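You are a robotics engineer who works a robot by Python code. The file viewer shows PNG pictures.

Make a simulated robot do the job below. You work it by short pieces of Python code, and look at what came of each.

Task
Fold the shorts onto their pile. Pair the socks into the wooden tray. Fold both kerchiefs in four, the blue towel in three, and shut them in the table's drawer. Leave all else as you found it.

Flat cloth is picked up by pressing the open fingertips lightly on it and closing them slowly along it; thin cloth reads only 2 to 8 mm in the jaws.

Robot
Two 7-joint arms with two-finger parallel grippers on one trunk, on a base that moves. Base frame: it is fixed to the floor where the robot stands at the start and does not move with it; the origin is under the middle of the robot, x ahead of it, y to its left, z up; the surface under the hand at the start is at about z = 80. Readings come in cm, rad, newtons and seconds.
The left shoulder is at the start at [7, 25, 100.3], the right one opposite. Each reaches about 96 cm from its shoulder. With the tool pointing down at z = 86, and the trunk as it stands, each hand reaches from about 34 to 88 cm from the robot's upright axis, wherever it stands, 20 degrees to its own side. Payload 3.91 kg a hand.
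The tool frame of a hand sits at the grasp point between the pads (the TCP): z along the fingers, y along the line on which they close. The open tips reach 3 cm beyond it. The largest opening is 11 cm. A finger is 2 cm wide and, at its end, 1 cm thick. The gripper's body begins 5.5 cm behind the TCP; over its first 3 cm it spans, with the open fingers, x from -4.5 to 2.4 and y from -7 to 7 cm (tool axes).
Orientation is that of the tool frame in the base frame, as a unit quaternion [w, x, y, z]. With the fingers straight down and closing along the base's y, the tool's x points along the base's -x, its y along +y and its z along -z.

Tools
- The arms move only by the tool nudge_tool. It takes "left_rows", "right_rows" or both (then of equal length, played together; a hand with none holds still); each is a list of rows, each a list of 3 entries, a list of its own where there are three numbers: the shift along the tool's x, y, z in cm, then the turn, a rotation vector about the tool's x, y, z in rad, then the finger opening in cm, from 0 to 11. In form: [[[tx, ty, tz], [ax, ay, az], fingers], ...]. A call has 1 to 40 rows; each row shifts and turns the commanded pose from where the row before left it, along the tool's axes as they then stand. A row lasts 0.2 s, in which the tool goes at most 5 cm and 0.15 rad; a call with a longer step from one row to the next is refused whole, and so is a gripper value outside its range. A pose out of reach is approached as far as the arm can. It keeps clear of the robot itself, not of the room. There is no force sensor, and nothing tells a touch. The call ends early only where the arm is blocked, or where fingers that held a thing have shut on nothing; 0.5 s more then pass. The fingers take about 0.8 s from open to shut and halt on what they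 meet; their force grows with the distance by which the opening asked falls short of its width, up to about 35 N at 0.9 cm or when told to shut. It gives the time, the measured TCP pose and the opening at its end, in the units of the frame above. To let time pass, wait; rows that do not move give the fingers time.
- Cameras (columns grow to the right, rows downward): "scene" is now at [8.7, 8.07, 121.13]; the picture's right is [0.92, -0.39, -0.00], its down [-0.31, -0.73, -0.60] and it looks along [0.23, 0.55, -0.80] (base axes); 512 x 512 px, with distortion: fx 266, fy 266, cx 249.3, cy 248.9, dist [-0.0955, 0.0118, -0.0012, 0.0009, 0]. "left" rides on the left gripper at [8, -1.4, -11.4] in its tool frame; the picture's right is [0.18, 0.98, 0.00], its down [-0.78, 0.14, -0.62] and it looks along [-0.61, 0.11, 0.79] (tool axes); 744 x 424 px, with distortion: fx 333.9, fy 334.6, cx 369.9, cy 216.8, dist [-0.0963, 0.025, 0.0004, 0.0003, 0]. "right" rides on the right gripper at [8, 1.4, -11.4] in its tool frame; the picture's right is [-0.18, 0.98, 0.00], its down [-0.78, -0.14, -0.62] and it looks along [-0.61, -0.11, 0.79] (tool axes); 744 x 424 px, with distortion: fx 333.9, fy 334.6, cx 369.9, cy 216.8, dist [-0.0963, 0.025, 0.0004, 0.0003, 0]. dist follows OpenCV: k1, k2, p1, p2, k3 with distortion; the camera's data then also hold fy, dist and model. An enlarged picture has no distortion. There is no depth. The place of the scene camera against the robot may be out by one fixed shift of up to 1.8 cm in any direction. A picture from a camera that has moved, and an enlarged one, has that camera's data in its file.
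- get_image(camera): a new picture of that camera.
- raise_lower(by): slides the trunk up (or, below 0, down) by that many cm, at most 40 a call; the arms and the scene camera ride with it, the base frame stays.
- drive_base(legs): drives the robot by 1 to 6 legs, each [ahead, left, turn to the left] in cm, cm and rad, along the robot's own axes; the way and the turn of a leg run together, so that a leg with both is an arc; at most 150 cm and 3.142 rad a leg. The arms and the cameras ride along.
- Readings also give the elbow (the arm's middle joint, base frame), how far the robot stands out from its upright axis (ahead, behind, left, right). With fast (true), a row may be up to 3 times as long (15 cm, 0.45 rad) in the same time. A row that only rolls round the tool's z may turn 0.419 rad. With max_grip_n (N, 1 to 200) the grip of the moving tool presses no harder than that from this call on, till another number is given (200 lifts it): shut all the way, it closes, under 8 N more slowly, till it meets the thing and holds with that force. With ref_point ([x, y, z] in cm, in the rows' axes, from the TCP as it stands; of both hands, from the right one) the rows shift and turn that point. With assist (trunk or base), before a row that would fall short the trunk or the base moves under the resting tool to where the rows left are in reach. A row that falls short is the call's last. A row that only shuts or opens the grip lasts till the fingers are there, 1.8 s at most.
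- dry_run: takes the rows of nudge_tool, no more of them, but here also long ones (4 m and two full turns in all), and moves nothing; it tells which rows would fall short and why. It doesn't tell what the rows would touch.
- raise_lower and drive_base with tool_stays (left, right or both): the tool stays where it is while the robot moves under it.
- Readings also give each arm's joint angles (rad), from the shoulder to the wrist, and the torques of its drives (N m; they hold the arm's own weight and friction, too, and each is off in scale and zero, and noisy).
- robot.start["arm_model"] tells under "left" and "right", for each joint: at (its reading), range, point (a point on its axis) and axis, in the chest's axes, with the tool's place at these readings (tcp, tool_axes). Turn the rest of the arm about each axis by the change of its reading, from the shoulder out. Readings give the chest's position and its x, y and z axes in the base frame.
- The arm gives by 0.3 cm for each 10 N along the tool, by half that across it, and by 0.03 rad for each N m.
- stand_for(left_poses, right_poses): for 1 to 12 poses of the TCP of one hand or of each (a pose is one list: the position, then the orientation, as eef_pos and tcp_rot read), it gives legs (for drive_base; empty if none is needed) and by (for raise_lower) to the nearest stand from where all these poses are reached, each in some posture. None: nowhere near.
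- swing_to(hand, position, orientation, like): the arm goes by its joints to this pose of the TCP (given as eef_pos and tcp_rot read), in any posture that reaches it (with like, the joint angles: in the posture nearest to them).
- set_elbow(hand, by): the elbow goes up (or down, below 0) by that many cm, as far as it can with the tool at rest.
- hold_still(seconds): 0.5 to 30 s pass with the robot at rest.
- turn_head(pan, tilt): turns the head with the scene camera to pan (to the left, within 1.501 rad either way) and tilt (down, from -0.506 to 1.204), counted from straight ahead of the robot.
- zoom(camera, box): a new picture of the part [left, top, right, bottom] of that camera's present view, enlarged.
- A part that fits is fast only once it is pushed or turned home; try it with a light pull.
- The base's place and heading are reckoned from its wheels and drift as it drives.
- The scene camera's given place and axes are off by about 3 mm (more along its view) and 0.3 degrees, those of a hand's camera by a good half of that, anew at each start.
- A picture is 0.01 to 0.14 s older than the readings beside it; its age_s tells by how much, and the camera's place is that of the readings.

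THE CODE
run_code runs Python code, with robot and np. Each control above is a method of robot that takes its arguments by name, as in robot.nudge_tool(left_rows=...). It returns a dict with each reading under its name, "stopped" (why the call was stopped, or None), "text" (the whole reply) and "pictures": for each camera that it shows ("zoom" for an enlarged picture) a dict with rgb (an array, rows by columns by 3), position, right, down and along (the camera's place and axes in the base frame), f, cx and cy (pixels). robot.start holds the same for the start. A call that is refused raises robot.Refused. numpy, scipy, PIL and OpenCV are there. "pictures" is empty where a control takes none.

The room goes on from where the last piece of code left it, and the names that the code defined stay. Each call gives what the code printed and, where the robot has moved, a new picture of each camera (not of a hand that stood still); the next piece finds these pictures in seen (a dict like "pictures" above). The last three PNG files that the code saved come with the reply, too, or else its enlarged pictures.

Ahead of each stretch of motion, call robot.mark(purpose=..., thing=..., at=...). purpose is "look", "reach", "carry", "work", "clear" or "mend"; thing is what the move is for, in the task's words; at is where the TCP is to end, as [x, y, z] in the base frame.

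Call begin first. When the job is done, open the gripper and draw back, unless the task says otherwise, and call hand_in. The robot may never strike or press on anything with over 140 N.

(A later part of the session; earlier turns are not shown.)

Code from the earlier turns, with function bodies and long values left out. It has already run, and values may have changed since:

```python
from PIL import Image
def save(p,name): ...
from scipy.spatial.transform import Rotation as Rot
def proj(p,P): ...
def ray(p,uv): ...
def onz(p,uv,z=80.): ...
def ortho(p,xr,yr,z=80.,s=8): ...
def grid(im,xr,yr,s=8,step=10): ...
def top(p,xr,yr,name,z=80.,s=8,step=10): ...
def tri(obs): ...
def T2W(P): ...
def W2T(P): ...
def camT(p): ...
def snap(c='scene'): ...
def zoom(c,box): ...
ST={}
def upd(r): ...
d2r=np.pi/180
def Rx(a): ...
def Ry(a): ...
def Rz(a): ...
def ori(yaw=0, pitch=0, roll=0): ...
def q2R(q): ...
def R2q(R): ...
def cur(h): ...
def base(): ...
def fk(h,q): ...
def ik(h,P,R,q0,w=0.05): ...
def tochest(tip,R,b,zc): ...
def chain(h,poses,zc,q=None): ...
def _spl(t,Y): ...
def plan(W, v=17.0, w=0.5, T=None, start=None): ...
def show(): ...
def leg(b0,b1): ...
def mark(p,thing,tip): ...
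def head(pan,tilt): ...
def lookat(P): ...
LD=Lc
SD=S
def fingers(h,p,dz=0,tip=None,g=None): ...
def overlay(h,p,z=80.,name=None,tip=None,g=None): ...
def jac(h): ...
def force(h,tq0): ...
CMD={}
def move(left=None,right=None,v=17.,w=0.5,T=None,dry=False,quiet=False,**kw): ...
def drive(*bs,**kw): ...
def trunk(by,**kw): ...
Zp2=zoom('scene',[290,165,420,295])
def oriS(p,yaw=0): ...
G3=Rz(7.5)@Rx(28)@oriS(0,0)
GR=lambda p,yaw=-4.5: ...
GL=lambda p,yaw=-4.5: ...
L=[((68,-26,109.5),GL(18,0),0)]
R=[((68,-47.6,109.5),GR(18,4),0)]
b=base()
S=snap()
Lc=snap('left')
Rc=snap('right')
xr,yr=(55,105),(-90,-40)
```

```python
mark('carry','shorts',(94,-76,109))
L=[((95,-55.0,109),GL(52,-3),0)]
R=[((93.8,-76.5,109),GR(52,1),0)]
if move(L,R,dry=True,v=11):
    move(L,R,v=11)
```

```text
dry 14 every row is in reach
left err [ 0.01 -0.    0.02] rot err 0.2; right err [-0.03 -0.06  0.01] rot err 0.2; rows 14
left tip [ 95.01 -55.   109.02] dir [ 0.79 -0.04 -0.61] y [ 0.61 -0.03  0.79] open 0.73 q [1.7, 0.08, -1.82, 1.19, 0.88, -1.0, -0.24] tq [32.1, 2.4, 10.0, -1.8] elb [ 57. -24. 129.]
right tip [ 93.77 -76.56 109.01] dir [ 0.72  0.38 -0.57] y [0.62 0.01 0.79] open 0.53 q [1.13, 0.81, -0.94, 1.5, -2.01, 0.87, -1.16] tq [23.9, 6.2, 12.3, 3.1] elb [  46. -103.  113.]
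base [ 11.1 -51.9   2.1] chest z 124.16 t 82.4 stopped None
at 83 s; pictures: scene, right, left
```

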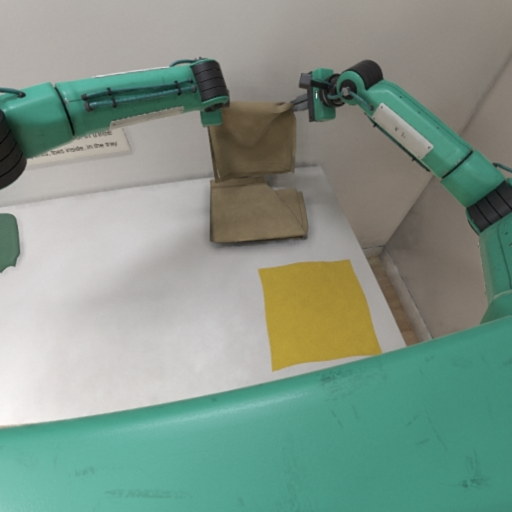

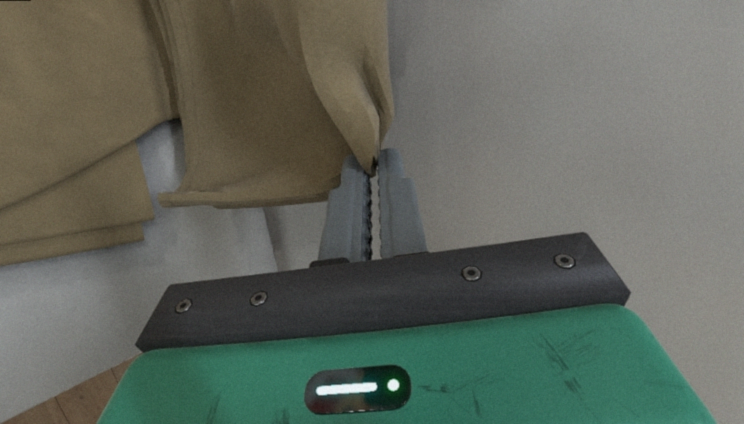

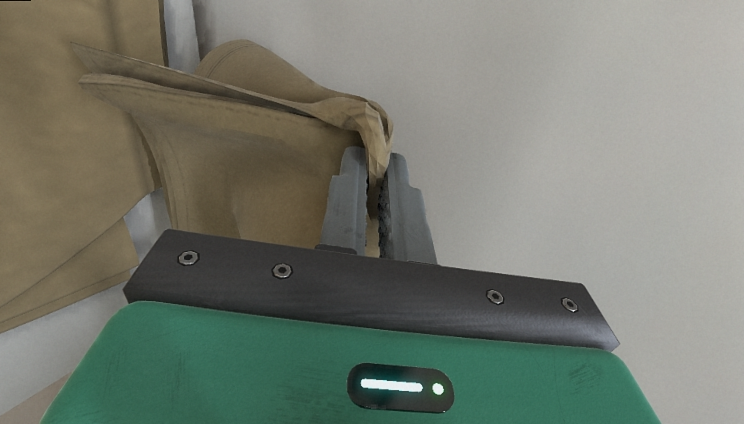

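```python
Z=zoom('scene',[175,90,335,250]);save(Z,'a.png');Lc=snap('left');Rc=snap('right');S=snap()
```

```text
at 84 s; pictures: a.png
```

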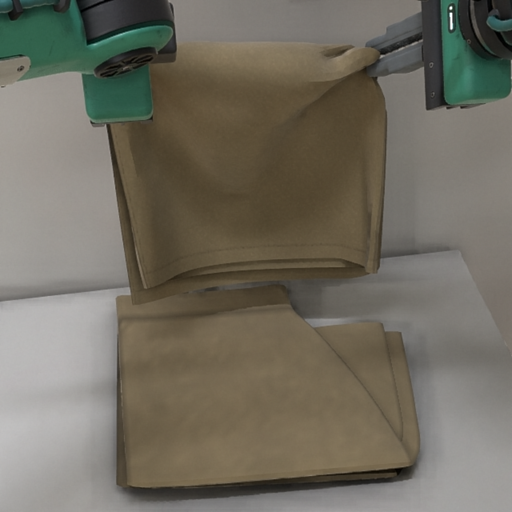

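```python
print('hem L lower',tri([(Z,(134,304)),(Lc,(71,42))]))
print('hem L top',tri([(Z,(146,288)),(Lc,(79,81))]))
print('hem R',tri([(Z,(377,272)),(Rc,(160,198))]))
print('pile waist right',tri([(Z,(287,286)),(Lc,(160,187))]))
print('pile leg corner',tri([(Z,(383,323)),(Rc,(155,219))]))
print(onz(Z,[(128,485),(412,466),(117,296),(287,286)],82.5))
```

```text
hem L lower (array([ 89.42075422, -53.25910989,  87.82248688]), [array([ 2.1, -1.1]), array([-2.8, -3.8])])
hem L top (array([ 88.43673186, -54.7172866 ,  90.61616235]), [array([ 2.9, -1.9]), array([-4.3, -5.1])])
hem R (array([ 89.26121398, -77.90585196,  88.59274021]), [array([-4. , -0.6]), array([-0.6,  4.8])])
pile waist right (array([ 93.79572551, -69.80715487,  83.71523059]), [array([-1.5,  1.9]), array([2. , 1.7])])
pile leg corner (array([ 90.3052918 , -80.40341561,  80.14516814]), [array([-1.1, -0.1]), array([-0.1,  1.1])])
[[ 70.68614582 -50.17812418  82.5       ]
 [ 68.48062354 -77.12877856  82.5       ]
 [ 96.94969107 -51.27974495  82.5       ]
 [ 95.46041928 -70.37939179  82.5       ]]
at 84 s; pictures: none, as the robot has not moved
```

```python
def pair(u,z,p,dz=-0.6):
    v=-53.7-(u-72)*0.055
    return ((u,v,z),GL(p,-3),0),((u-1.2,v-21.5,z+dz),GR(p,1),0)
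W=[pair(96.4,105.5,56),pair(95.5,102.6,56),pair(89.5,102,56),pair(82,99.7,56)]
L=[w[0] for w in W];R=[w[1] for w in W]
if move(L,R,dry=True,v=9): move(L,R,v=9)
Z=zoom('scene',[175,110,335,270]);save(Z,'a.png')
```

```text
dry 12 every row is in reach
left err [-0.03  0.01  0.08] rot err 0.1; right err [-0.1  -0.07  0.07] rot err 0.2; rows 12
left tip [ 81.97 -54.24  99.78] dir [ 0.83 -0.04 -0.56] y [ 0.56 -0.03  0.83] open 0.73 q [1.61, 0.2, -1.93, 1.67, 0.52, -1.22, 0.2] tq [28.0, 1.3, 11.0, -0.4] elb [ 56. -19. 125.]
right tip [ 80.7  -75.82  99.17] dir [ 0.76  0.39 -0.52] y [0.56 0.01 0.83] open 0.53 q [0.75, 1.02, -0.9, 1.93, -2.4, 0.69, -0.81] tq [17.6, 9.8, 11.6, 3.4] elb [  36. -109.  109.]
base [ 11.1 -51.9   2.1] chest z 124.1 t 86.6 stopped None
at 87 s; pictures: scene, right, left, a.png
```

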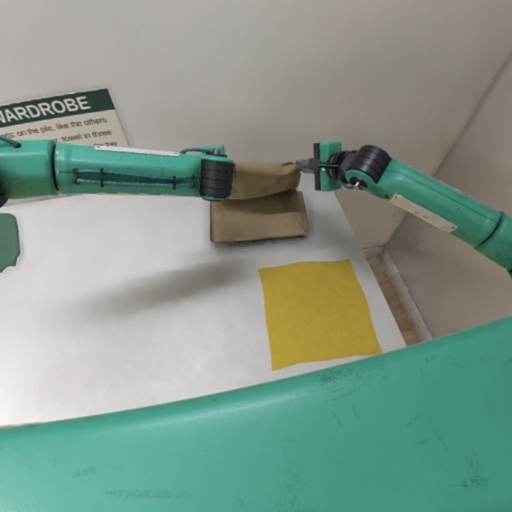

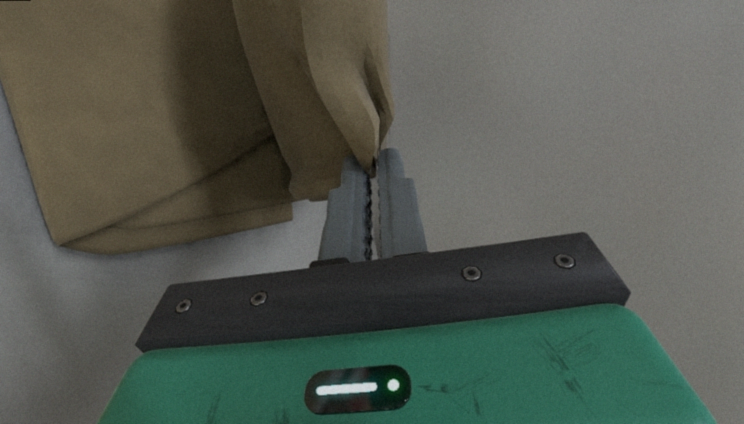

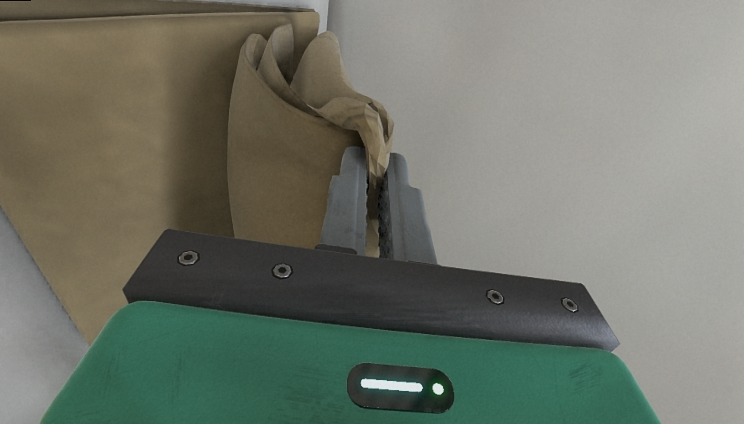

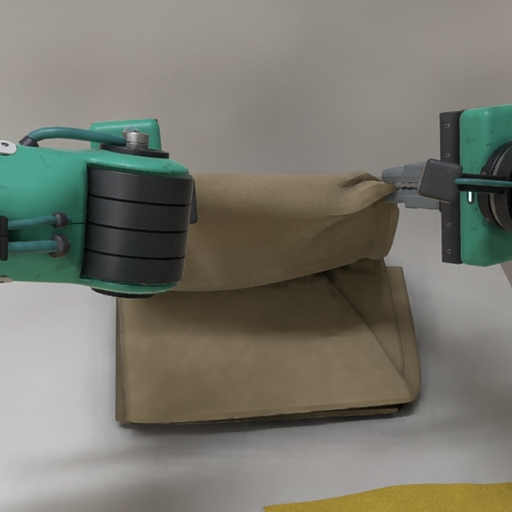

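```python
mark('carry','shorts',(71.3,-75.2,84.3))
W=[pair(76.5,93,56),pair(72.6,84.6,56,-0.2)]
L=[w[0] for w in W];R=[w[1] for w in W]
if move(L,R,dry=True,v=9): move(L,R,v=9)
Z=zoom('scene',[185,150,335,300]);save(Z,'a.png')
```

```text
dry 10 every row is in reach
left err [-0.04 -0.03  0.08] rot err 0.3; right err [-0.02 -0.11  0.16] rot err 0.3; rows 10
left tip [ 72.56 -53.77  84.68] dir [ 0.83 -0.04 -0.56] y [ 0.55 -0.03  0.83] open 0.73 q [1.36, 0.16, -2.09, 1.74, 0.22, -1.35, 0.44] tq [23.6, 0.1, 8.7, 1.8] elb [ 55. -20. 115.]
right tip [ 71.38 -75.34  84.56] dir [ 0.77  0.39 -0.51] y [0.55 0.01 0.83] open 0.53 q [0.19, 0.94, -0.66, 1.97, -2.79, 0.53, -0.75] tq [10.4, 11.8, 8.0, 6.8] elb [  26. -108.  100.]
base [ 11.1 -51.9   2.1] chest z 124.24 t 89.4 stopped None
at 89 s; pictures: scene, right, left, a.png
```

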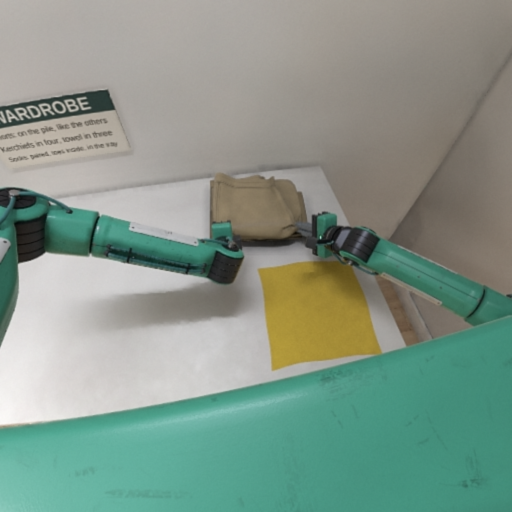

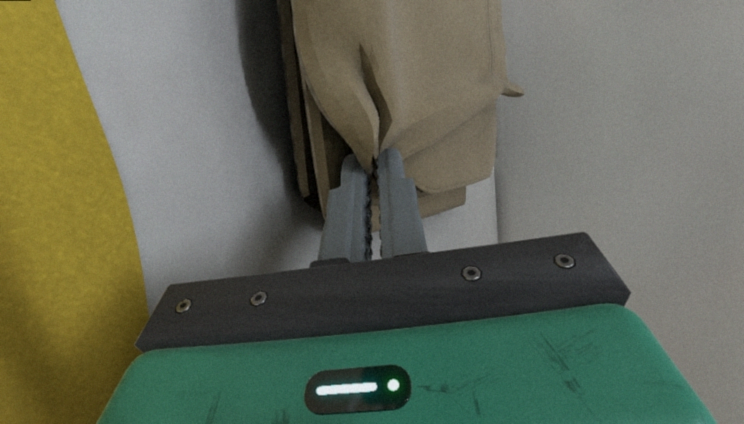

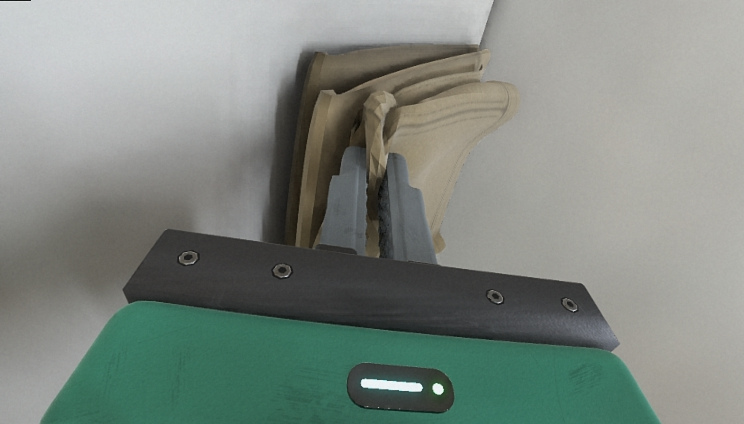

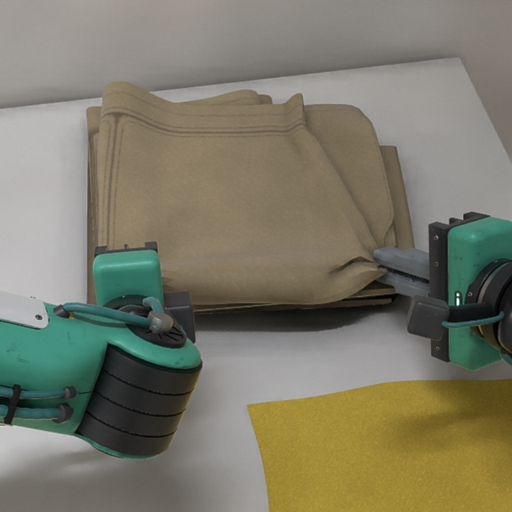

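```python
mark('clear','shorts',(62,-78,92))
pl,Rl,_=CMD['left'];pr,Rr,_=CMD['right']
L=[(pl+[0,0,0.2],Rl,2.4),(pl+[-5,0.3,2.0],Rl,2.6),(pl+[-11,3,10],GL(42,-3),3.5)]
R=[(pr+[0,0,0.2],Rr,2.4),(pr+[-4,-2.5,2.0],Rr,2.6),(pr+[-10,-3,10],GR(42,1),3.5)]
T=[0.6,0.9,0.9]
if move(L,R,dry=True,T=T): move(L,R,T=T)
Z=zoom('scene',[195,150,325,280]);save(Z,'a.png');top(Z,(62,102),(-86,-44),'t0.png',83.5,14,5);
```

```text
dry 12 every row is in reach
left err [-0.06 -0.05  0.1 ] rot err 0.1; right err [-0.04 -0.05  0.03] rot err 0.3; rows 12
left tip [ 61.54 -50.78  94.7 ] dir [ 0.67 -0.04 -0.74] y [ 0.74 -0.04  0.67] open 3.36 q [1.51, 0.29, -1.91, 2.16, 0.61, -1.54, 0.36] tq [22.5, 0.3, 9.2, 2.0] elb [ 55. -15. 121.]
right tip [ 61.36 -78.28  94.43] dir [ 0.61  0.39 -0.69] y [0.74 0.02 0.67] open 3.43 q [-0.02, 1.2, -0.3, 2.34, -2.34, 0.84, -0.78] tq [6.5, 15.6, 8.6, 3.8] elb [  22. -113.  109.]
base [ 11.1 -51.9   2.1] chest z 124.08 t 92.6 stopped None
at 93 s; pictures: scene, right, left, a.png, t0.png
```

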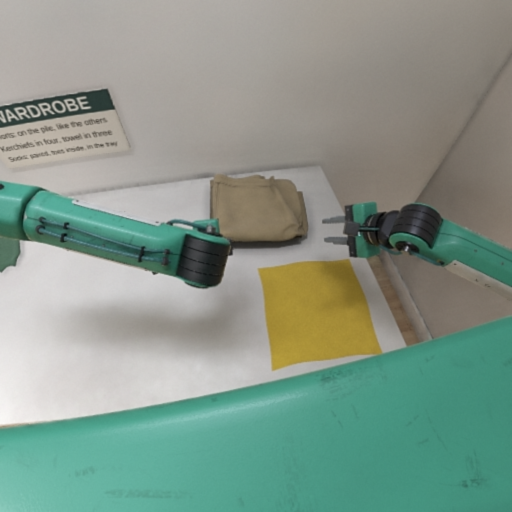

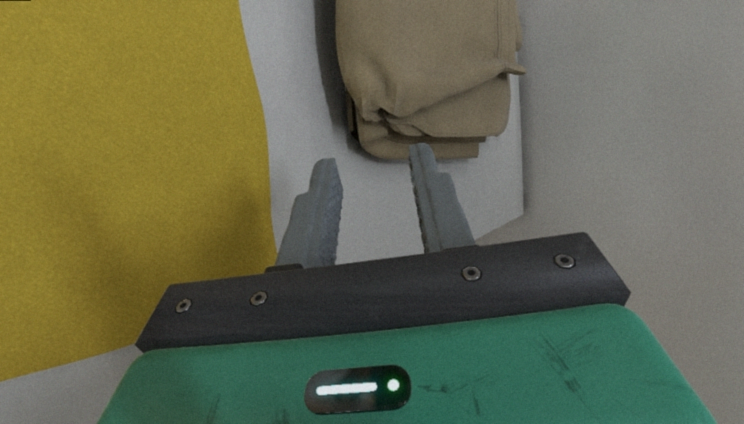

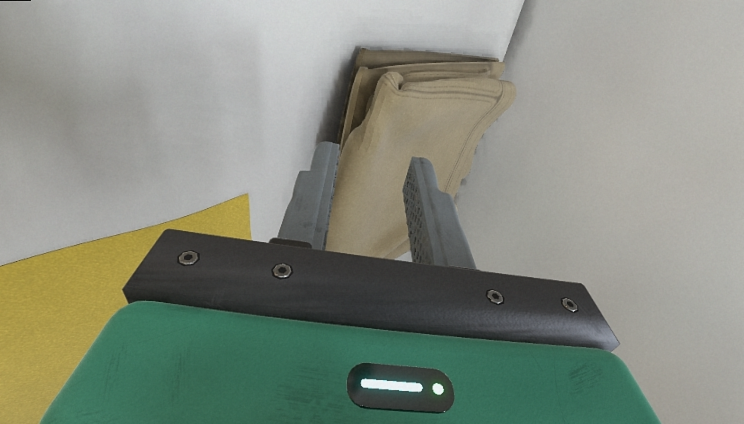

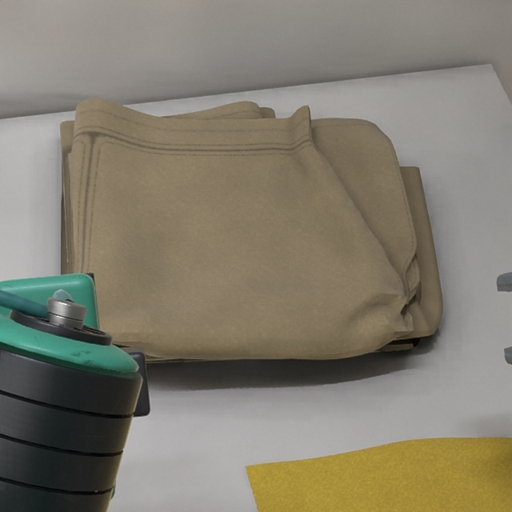

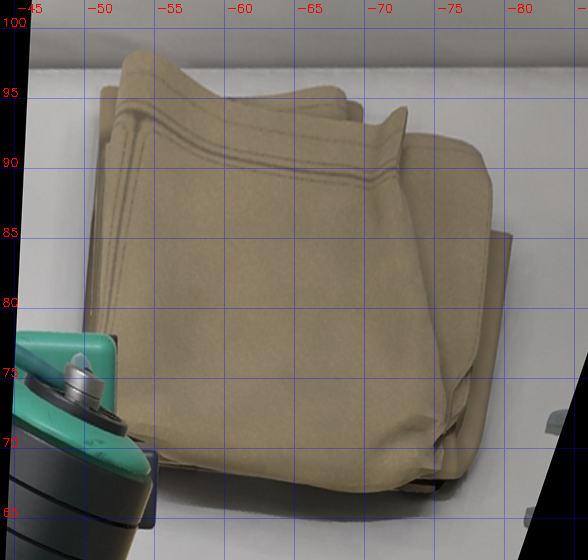

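```python
import os,glob
fs=sorted(glob.glob('*'));print([f for f in fs if 'right' in f])
f=[f for f in fs if 'right' in f][-1]
print(Image.open(f).info)
```

```text
[]
Traceback (most recent call last):
  File "code44", line 4, in <module>
    f=[f for f in fs if 'right' in f][-1]
      ~~~~~~~~~~~~~~~~~~~~~~~~~~~~~~~^^^^
IndexError: list index out of range
at 93 s; pictures: none, as the robot has not moved
```

```python
a=Image.fromarray(np.asarray(SD['rgb']).astype(np.uint8)).crop((0,270,120,370)).resize((720,600),Image.BICUBIC)
b=Image.fromarray(np.asarray(LD['rgb']).astype(np.uint8)).crop((280,40,520,240)).resize((720,600),Image.BICUBIC)
Image.fromarray(np.hstack([np.asarray(a),np.asarray(b)])).save('a.png')
print(LD['position'],SD['position'])
for z in (68,72,76): print(z,onz(LD,[(396,112),(381,126),(313,59)],z).round(1).tolist())
```

```text
[ 14.68256182  17.64562491 125.64      ] [ 23.47469419 -27.13624205 144.73      ]
68 [[28.5, 34.2, 68.0], [32.2, 33.7, 68.0], [30.0, 17.7, 68.0]]
72 [[27.6, 33.0, 72.0], [31.0, 32.6, 72.0], [28.9, 17.7, 72.0]]
76 [[26.6, 31.9, 76.0], [29.8, 31.5, 76.0], [27.9, 17.7, 76.0]]
at 93 s; pictures: a.png
```

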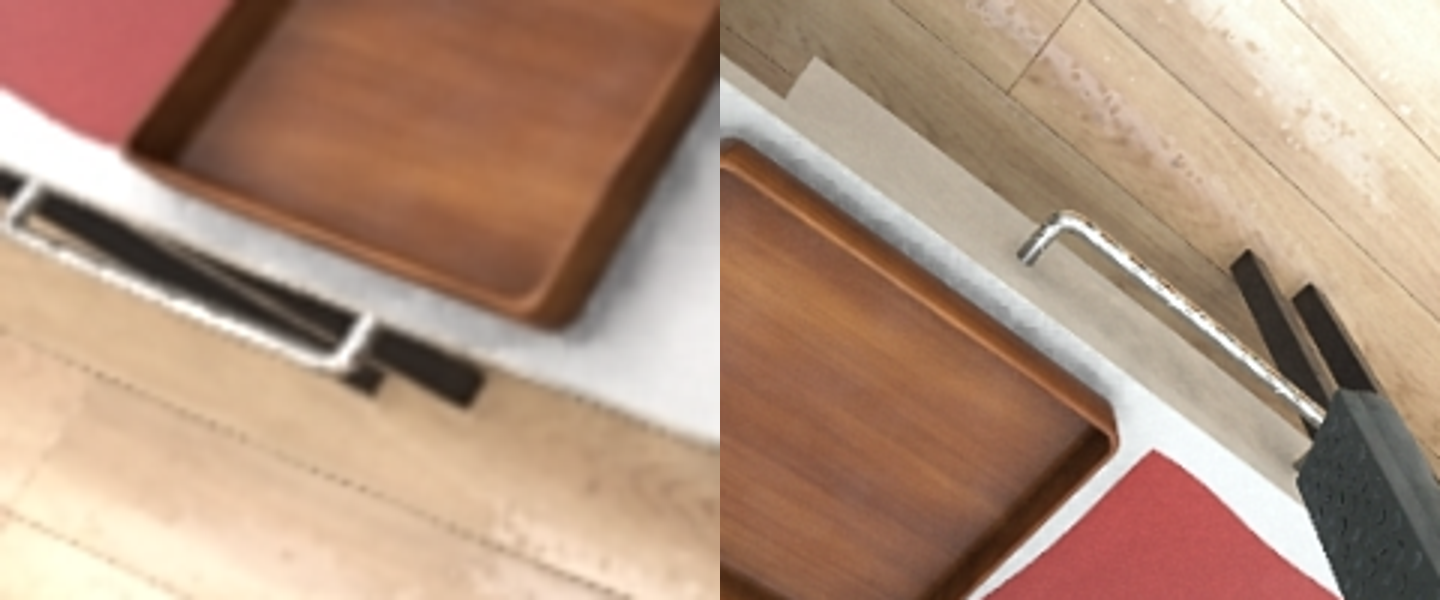

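```python
print('handle right corner',tri([(LD,(280+345/3,40+218/3)),(SD,(335/6,270+362/6))]))
print('left corner',onz(SD,[(10/6,270+225/6)],70.5))
B=(9,24,0)
chain('left',[((70,40,94),ori(-40,35),B),((95,39,80.5),ori(-12,30),B),((83,47,81),ori(-12,25),B),((45,44,92),ori(30,10),B),((48,24,84),ori(0,10,-25),B)],124.1)
chain('right',[((65,10,94),ori(-80,0),B),((76,15,80.5),ori(-72,0),B),((63,22,81),ori(-72,0),B),((45,14,92),ori(-30,10),B),((48,33,83),ori(0,10,25),B)],124.1)
```

```text
handle right corner (array([28.24717974, 33.44220227, 70.43296939]), [array([-0.2,  0.5]), array([-0. ,  0.3])])
left corner [[28.25837364 56.36704036 70.5       ]]
left [ 59.  17. -28.] err 0.00 [ 1.36  0.9  -1.64  1.98  1.06 -0.85  0.53] elb [32. 55. -6.] wr [ 51.  24. -12.]
left [ 84.  15. -41.] err 0.00 [ 1.23  0.26 -1.59  0.77  1.17 -0.78  0.46] elb [ 44.  33. -13.] wr [ 75.  17. -25.]
left [ 72.  23. -40.] err 0.00 [ 1.22  0.64 -1.63  1.37  1.05 -0.9   0.7 ] elb [ 38.  47. -11.] wr [ 64.  24. -23.]
left [ 35.  19. -29.] err 0.00 [ 1.2   0.89 -1.6   2.49  1.04 -1.66  2.13] elb [ 32.  55. -10.] wr [ 32.  17. -10.]
left [ 38.   1. -37.] err 0.00 [ 1.04  0.59 -1.68  2.21  0.74 -1.11  1.76] elb [ 36.  45. -17.] wr [ 35.   9. -20.]
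right [ 56. -15. -27.] err 0.00 [ 0.88  0.48 -0.87  1.82 -2.13  1.99 -0.75] elb [ 35. -42. -22.] wr [ 56. -15.  -8.]
right [ 66. -10. -41.] err 0.00 [ 0.92  0.26 -1.02  1.22 -2.27  1.64 -1.13] elb [ 39. -34. -23.] wr [ 67. -10. -22.]
right [ 54.  -3. -40.] err 0.00 [ 0.77  0.27 -1.08  1.62 -2.34  1.77 -0.81] elb [ 35. -34. -27.] wr [ 54.  -3. -21.]
right [ 35. -10. -29.] err 0.00 [ 0.92  0.54 -1.32  2.39 -2.19  1.99 -0.97] elb [ 35. -44. -21.] wr [ 32.  -9. -10.]
right [ 38.   7. -38.] err 0.00 [ 0.83  0.37 -1.49  2.07 -2.47  1.29 -1.47] elb [ 35. -38. -25.] wr [ 35.  -1. -21.]
at 93 s; pictures: none, as the robot has not moved
```

```python
mark('reach','socks',(60,24,94.7))
drive((10,24,0))
r=head(0.1,0.95)
S=snap(); top(S,(25,105),(-20,90),'t0.png',80.2,9,5);
```

```text
left tip [59.76 20.92 94.67] dir [ 0.67 -0.06 -0.74] y [ 0.74 -0.07  0.67] open 3.36 q [1.51, 0.29, -1.91, 2.16, 0.61, -1.54, 0.36] tq [23.3, 0.8, 9.2, 2.5] elb [ 55.  57. 121.]
right tip [58.35 -6.57 94.43] dir [ 0.63  0.36 -0.69] y [ 0.74 -0.01  0.67] open 3.43 q [-0.02, 1.2, -0.3, 2.34, -2.34, 0.84, -0.78] tq [6.2, 15.7, 9.1, 4.8] elb [ 17. -40. 109.]
base [ 9.5 22.2 -0.2] chest z 124.1 t 97.0 stopped None
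at 98 s; pictures: scene, right, left, t0.png
```

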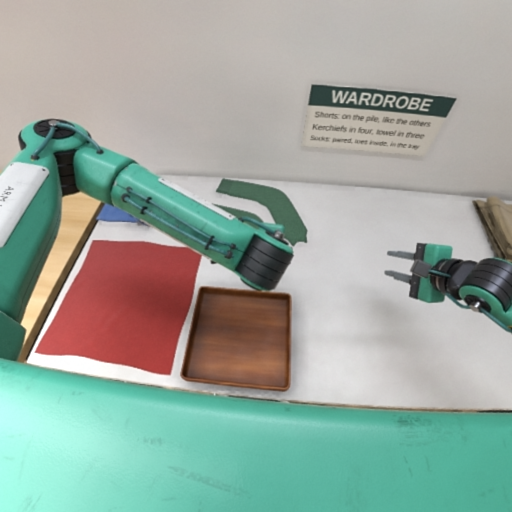

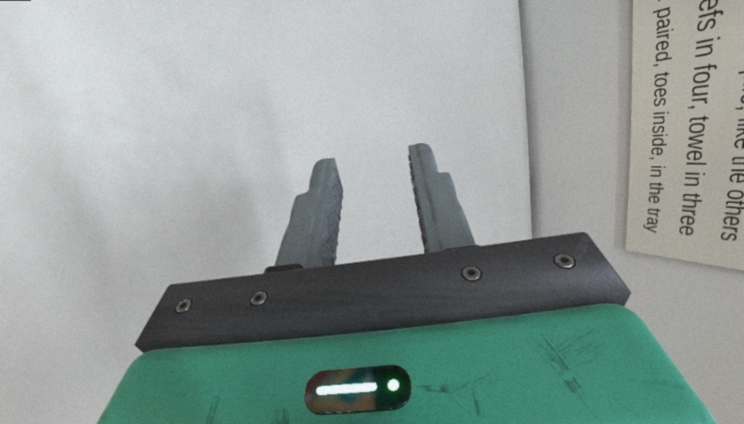

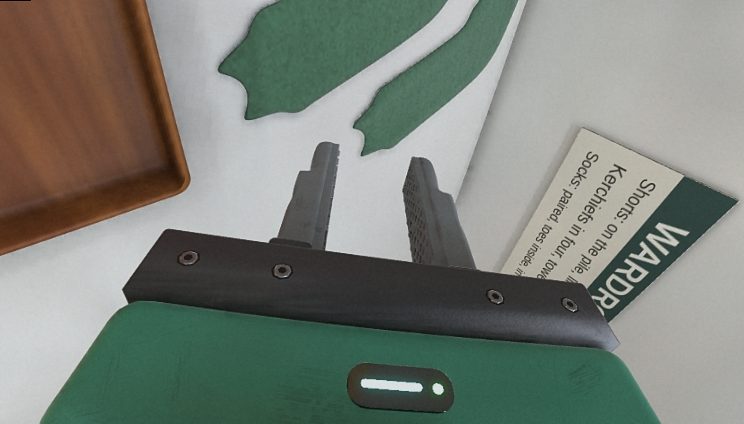

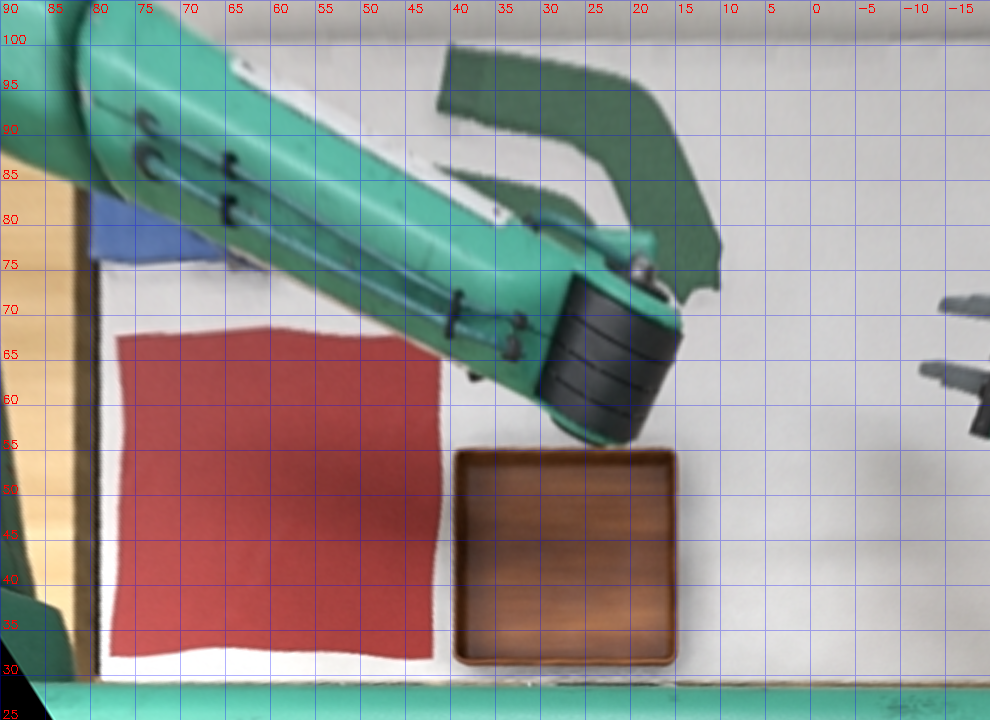

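```python
CL=ori(-10,30); CR=ori(-71,0)
L=[((78,33,91),ori(-50,32),4),((95.0,37.8,83.3),CL,4.5)]
R=[((68,8,90),Rz(10)@Ry(-15)@Rx(8)@oriS(0),4),((74.7,15.3,83),CR,4.5)]
mark('reach','socks',(95,37.8,80.5))
if move(L,R,dry=True,w=0.6): move(L,R,w=0.6)
Lc=snap('left');Rc=snap('right');S=snap()
Image.fromarray(np.vstack([overlay('left',Lc,80.5),overlay('right',Rc,80.3)])).save('a.png')
top(S,(52,105),(0,60),'t0.png',80.3,14,5);
```

```text
dry 16 every row is in reach
left err [ 0.03  0.03 -0.03] rot err 0.3; right err [ 0.08  0.01 -0.07] rot err 0.3; rows 16
left tip [95.03 37.83 83.27] dir [ 0.49 -0.09 -0.87] y [ 0.17  0.98 -0.  ] open 4.58 q [1.27, 0.33, -1.59, 0.9, 1.14, -0.83, 0.56] tq [31.9, 2.1, 8.2, 1.4] elb [ 53.  58. 113.]
right tip [74.78 15.31 82.93] dir [-0. -0. -1.] y [ 0.95  0.32 -0.  ] open 4.34 q [0.92, 0.22, -0.99, 1.29, -2.3, 1.72, -1.09] tq [25.3, -2.4, 8.4, 5.2] elb [ 48. -10. 101.]
base [ 9.5 22.2 -0.2] chest z 124.08 t 102.4 stopped None
at 102 s; pictures: scene, right, left, a.png, t0.png
```

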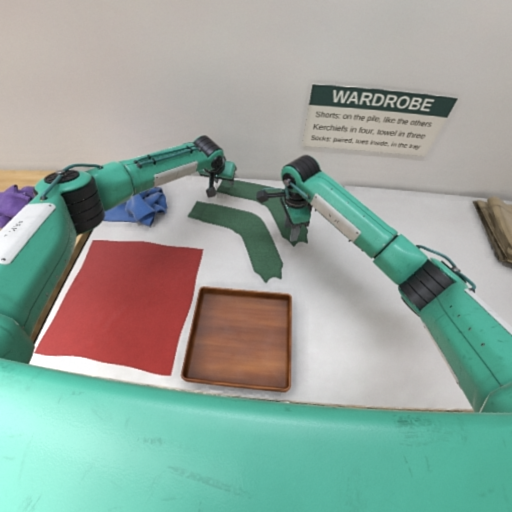

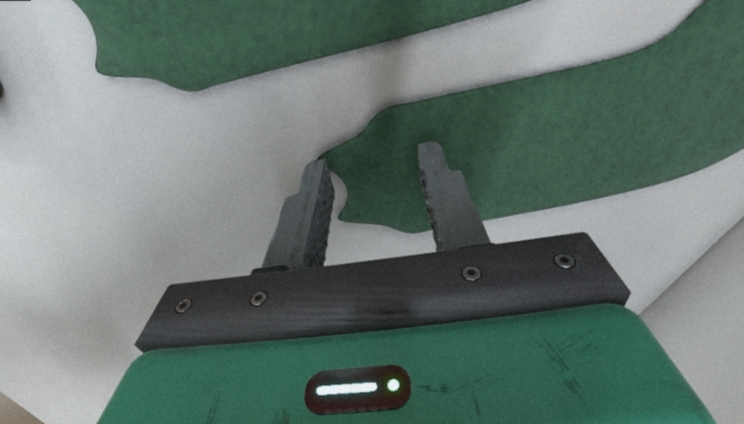

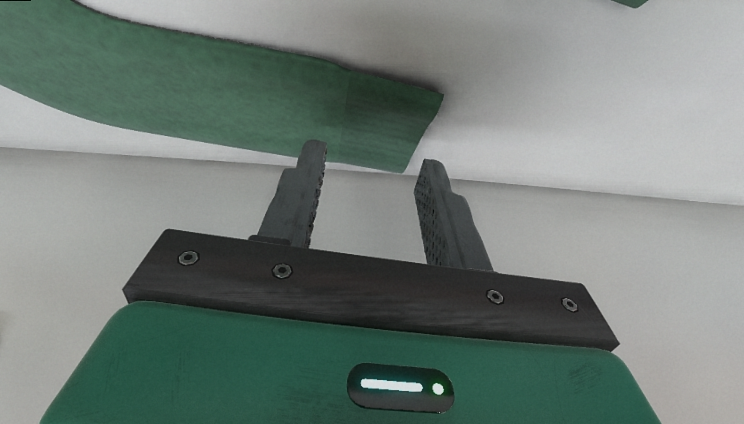

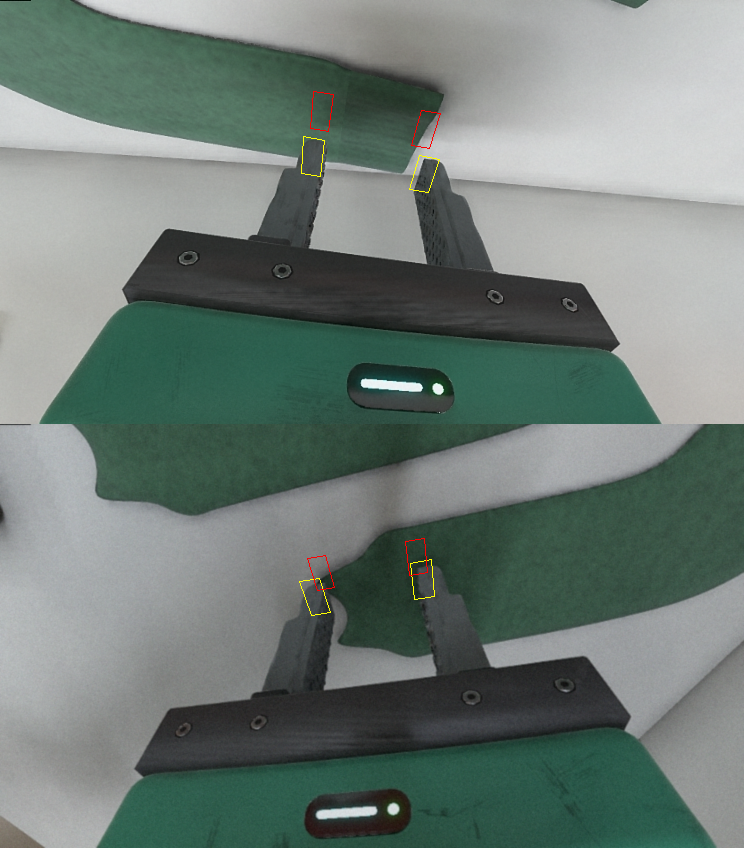

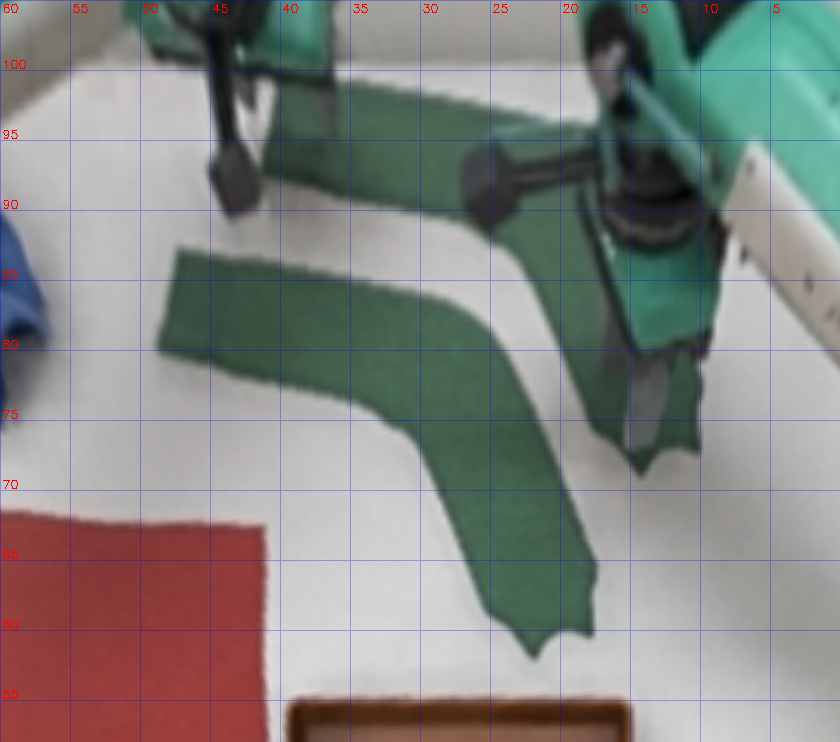

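```python
toe=onz(Rc,[(318,158),(339,218),(385,108),(417,233)],80.3);cuff=onz(Lc,[(443,95),(404,173)],80.5);print(toe.round(1),cuff.round(1))
def touch(left=None,right=None,T=0.8,lo=3.5,target=7.):
    # left/right: (tip,R,opening); one descent, then one small correction if the torques show too little or too much
    W={h:w for h,w in(('left',left),('right',right)) if w}
    global TQ; TQ={h:np.array(ST[h+'_joint torques']) for h in W}
    move(**{h:[w] for h,w in W.items()},T=[T],quiet=True)
    F={h:force(h,TQ[h]) for h in W}; E={h:cur(h)[0][2]-CMD[h][0][2] for h in W}
    print('touch F',{h:round(f,1) for h,f in F.items()},'z',{h:round(cur(h)[0][2],2) for h in W},'give',{h:round(e,2) for h,e in E.items()})
    return F,E
ax=np.array([np.cos(19*d2r),np.sin(19*d2r),0]); al=np.array([np.cos(80*d2r),np.sin(80*d2r),0])
pr=toe[0]+3.7*ax; pl=cuff.mean(0)-3.0*al+[0.2,0,0]
pr[2]=80.15;pl[2]=80.55;print(pl,pr)
touch((pl,CL,4.5),(pr,CR,4.5))
```

```text
[[72.1 13.9 80.3]
 [73.7  9.7 80.3]
 [75.3 17.3 80.3]
 [79.   9.2 80.3]] [[ 92.8  41.   80.5]
 [100.2  39.8  80.5]]
[96.18227859 37.44356103 80.55      ] [75.58643084 15.07587797 80.15      ]
touch F {'left': 2.6, 'right': 6.0} z {'left': np.float64(80.66), 'right': np.float64(80.36)} give {'left': np.float64(0.11), 'right': np.float64(0.21)}
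at 104 s; pictures: scene, right, left
```

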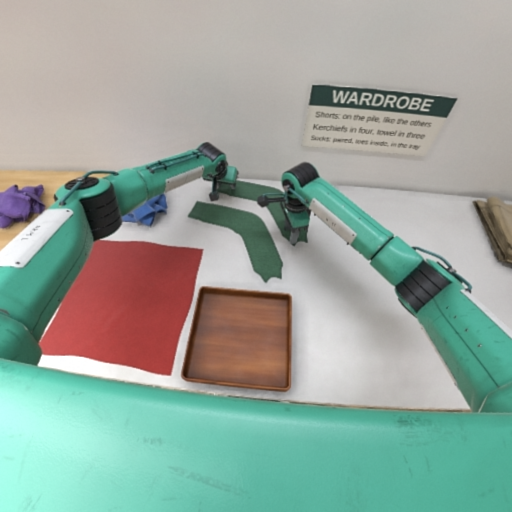

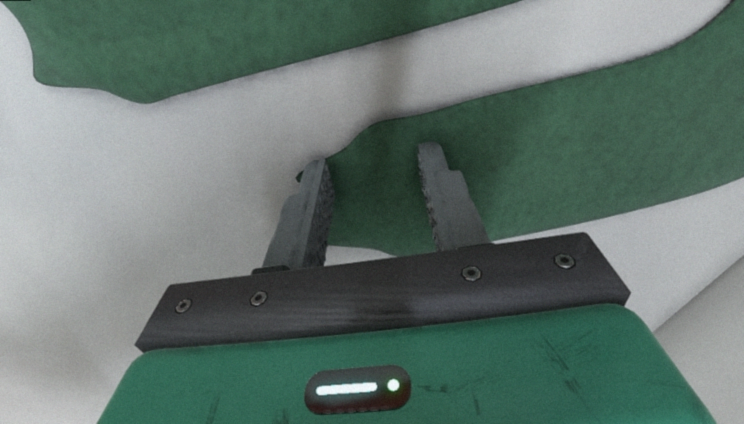

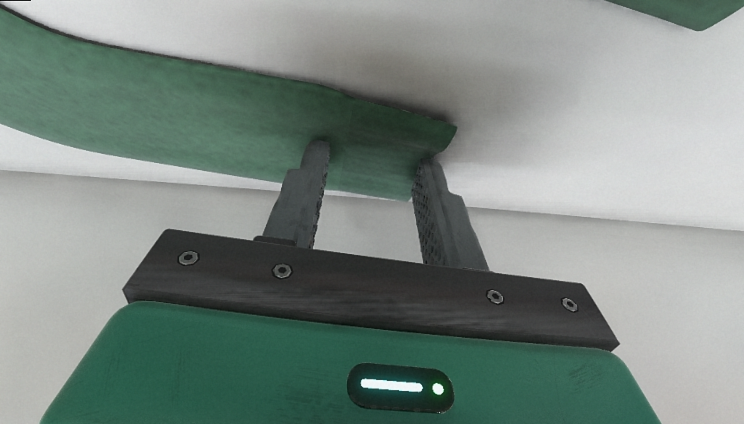

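```python
pl2=pl-1.9*al+[0,0,-0.15]; pr2=pr+1.9*ax+[0,0,-0.03]
move([(pl+[0,0,-0.15],CL,4.5),(pl2,CL,0),(None,None,0)],[(pr,CR,4.5),(pr2,CR,0),(None,None,0)],T=[0.2,1.7,0.4])
print([force(h,TQ[h]) for h in TQ])
```

```text
left err [-0.01  0.06  0.22] rot err 0.2; right err [0.03 0.04 0.27] rot err 0.2; rows 12
left tip [95.85 35.64 80.62] dir [ 0.5  -0.09 -0.86] y [0.17 0.99 0.  ] open 0.32 q [1.24, 0.23, -1.61, 0.75, 1.16, -0.78, 0.52] tq [28.0, 0.3, 6.0, 1.5] elb [ 54.  54. 111.]
right tip [77.41 15.73 80.39] dir [ 0. -0. -1.] y [0.94 0.33 0.  ] open 0.32 q [0.95, 0.17, -1.01, 1.12, -2.31, 1.63, -1.16] tq [22.2, -2.4, 5.2, 4.5] elb [ 49.  -8. 102.]
base [ 9.5 22.2 -0.2] chest z 124.09 t 107.1 stopped None
[5.032226077964341, 5.644847901088675]
at 107 s; pictures: scene, right, left
```

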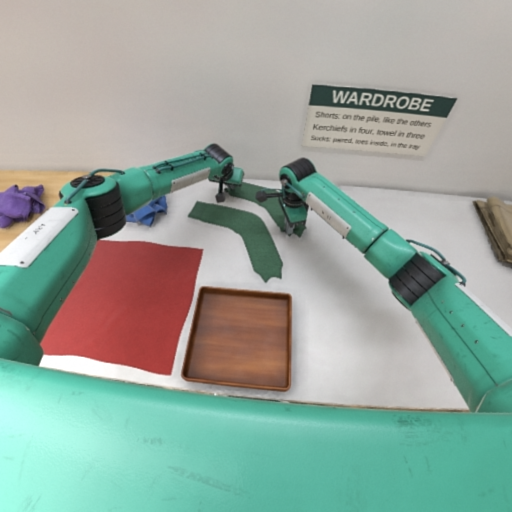

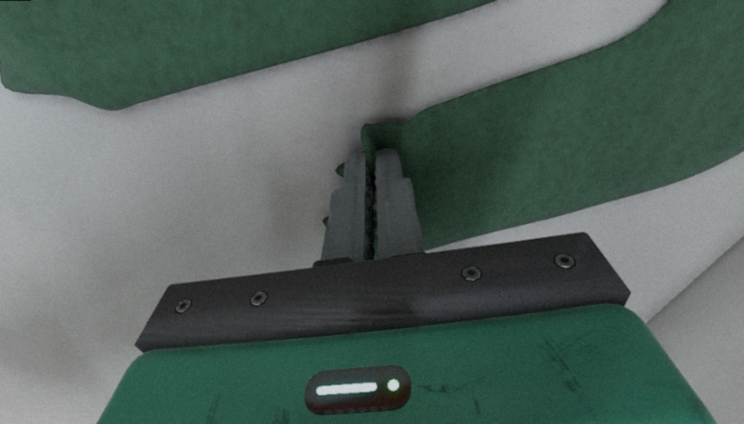

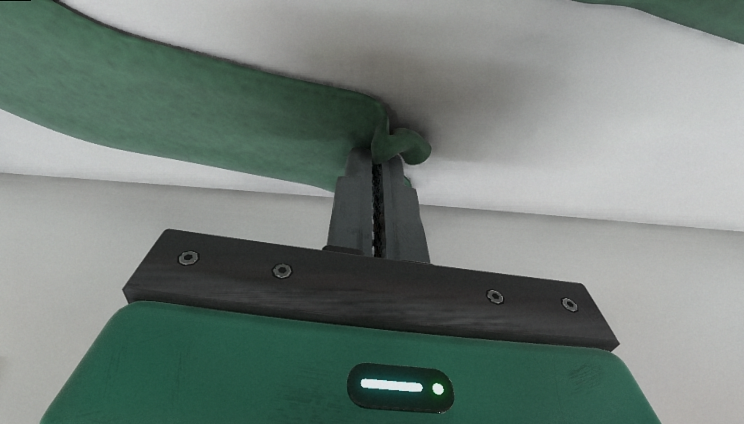

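```python
dL=np.array([-12.6,7.5,0]);dR=np.array([-13.1,7.6,0])
mark('carry','socks',pl2+dL)
L=[(pl2+0.08*dL+[0,0,3.2],CL,0),(pl2+0.6*dL+[0,0,4.6],CL,0),(pl2+dL+[0,0,1.3],CL,0)]
R=[(pr2+0.08*dR+[0,0,3.2],CR,0),(pr2+0.6*dR+[0,0,4.6],CR,0),(pr2+dR+[0,0,1.3],CR,0)]
if move(L,R,dry=True,v=9): move(L,R,v=9)
Z=zoom('scene',[170,165,310,305]);top(Z,(52,100),(8,58),'t0.png',80.4,14,5);
```

```text
dry 11 every row is in reach
left err [-0.01  0.11 -0.04] rot err 0.1; right err [ 0.03  0.04 -0.08] rot err 0.3; rows 11
left tip [83.24 43.18 81.66] dir [ 0.49 -0.09 -0.87] y [ 0.17  0.99 -0.  ] open 0.28 q [1.25, 0.66, -1.68, 1.45, 0.91, -0.86, 0.9] tq [26.8, 3.0, 10.3, 1.8] elb [ 47.  70. 113.]
right tip [64.32 23.33 81.34] dir [-0. -0. -1.] y [ 0.94  0.33 -0.  ] open 0.32 q [0.84, 0.19, -1.13, 1.53, -2.32, 1.75, -0.8] tq [21.3, -4.5, 8.0, 6.7] elb [46. -9. 98.]
base [ 9.5 22.2 -0.2] chest z 124.08 t 109.7 stopped None
at 110 s; pictures: scene, right, left, t0.png
```

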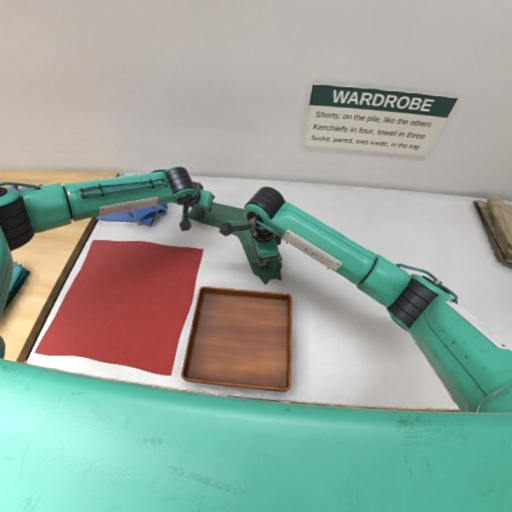

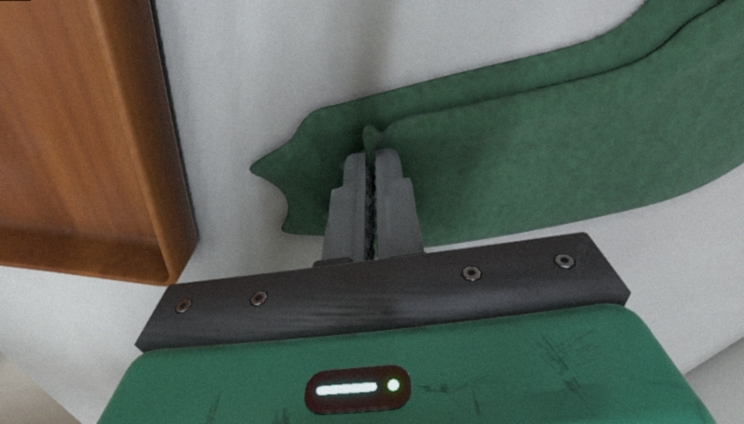

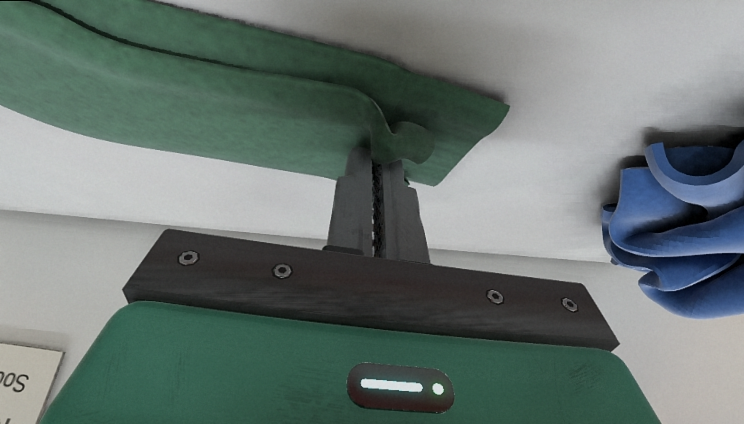

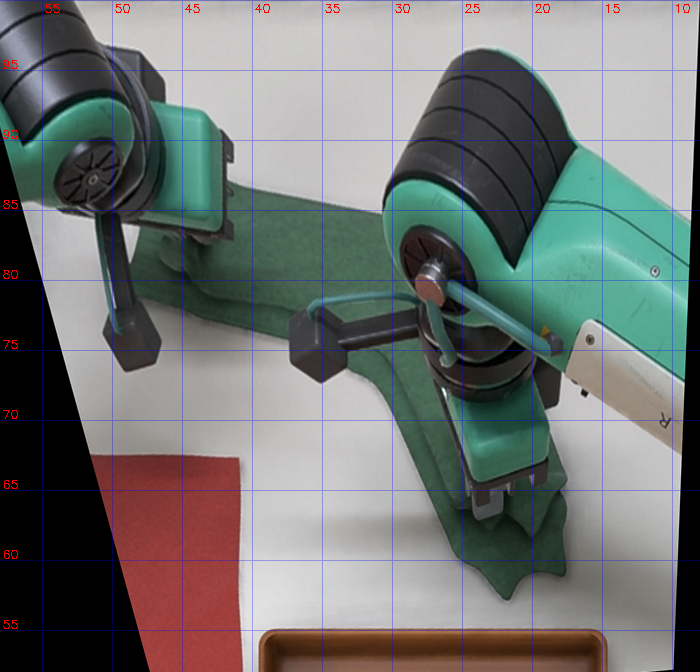

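```python
Lc=snap('left');Rc=snap('right')
toe2=onz(Rc,[(249,168),(281,231),(308,113)],80.3);cuff2=onz(Lc,[(510,104),(435,185)],80.5)
print(toe2.round(1),cuff2.round(1))
print('toe shift',(toe2-toe[:3]).round(1),'cuff shift',(cuff2-cuff).round(1))
print('foot edges low/top',onz(Rc,[(470,70)],80.3).round(1),onz(Rc,[(470,101)],80.8).round(1))
print('leg edges low/top',onz(Lc,[(300,43)],80.4).round(1),onz(Lc,[(290,76)],80.9).round(1))
```

```text
[[58.2 21.7 80.3]
 [59.8 17.5 80.3]
 [61.2 25.1 80.3]] [[79.6 48.8 80.5]
 [86.9 46.9 80.5]]
toe shift [[-13.9   7.8   0. ]
 [-13.8   7.8   0. ]
 [-14.2   7.8   0. ]] cuff shift [[-13.3   7.8   0. ]
 [-13.3   7.2   0. ]]
foot edges low/top [[68.1 28.3 80.3]] [[68.4 27.  80.8]]
leg edges low/top [[77.3 40.7 80.4]] [[78.4 40.2 80.9]]
at 110 s; pictures: none, as the robot has not moved
```

```python
a=CMD['left'][0]+[-1.0,0.3,-0.55]; b=CMD['right'][0]+[-0.9,0.9,-0.55]
gl=cuff2.mean(0)-3.0*al+[0.2,0,0]; gr=toe2[0]+3.75*ax+[-0.1,0.2,0]
gl[2]=82.0;gr[2]=81.8;print(a,b,gl,gr)
CL2=ori(-12,30)@Rot.from_euler('x',0).as_matrix()
CL2=Rot.from_rotvec(np.array([np.cos(-12*d2r),np.sin(-12*d2r),0])*(-4*d2r)).as_matrix()@ori(-12,30)   # outer (left) finger lower
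CR2=Rot.from_rotvec(np.array([np.cos(-71*d2r),np.sin(-71*d2r),0])*(4*d2r)).as_matrix()@CR             # outer (near) finger lower
print(CL2[:,1],CR2[:,1])
mark('reach','socks',gl)
move([(a,CL,0),(a+0.3*al+[0,0,0.5],CL,1.2),(gl,CL2,4.6)],[(b,CR,0),(b-0.3*ax+[0,0,0.5],CR,1.2),(gr,CR2,4.6)],T=[0.7,0.5,0.8])
Lc=snap('left');Rc=snap('right')
Image.fromarray(np.vstack([overlay('left',Lc,80.7),overlay('right',Rc,80.5)])).save('a.png')
```

```text
[82.25234705 43.3724263  81.15      ] [63.38291613 24.19445747 80.87      ] [82.88628984 44.92236918 82.        ] [61.61501767 23.07742136 81.8       ]
[ 0.20740523  0.97576488 -0.06975647] [0.94321534 0.32477509 0.06975647]
left err [ 0.04  0.14 -0.02] rot err 0.1; right err [ 0.09  0.05 -0.13] rot err 0.1; rows 10
left tip [82.93 45.07 81.98] dir [ 0.48 -0.16 -0.86] y [ 0.21  0.98 -0.07] open 4.62 q [1.24, 0.72, -1.66, 1.45, 1.02, -0.78, 0.77] tq [25.8, 4.1, 10.6, 2.0] elb [ 46.  72. 114.]
right tip [61.71 23.13 81.67] dir [ 0.06  0.02 -1.  ] y [0.94 0.32 0.07] open 4.58 q [0.82, 0.24, -1.17, 1.67, -2.35, 1.72, -0.72] tq [20.7, -3.5, 8.7, 5.7] elb [ 45. -11.  98.]
base [ 9.5 22.2 -0.2] chest z 124.12 t 112.2 stopped None
at 112 s; pictures: scene, right, left, a.png
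```

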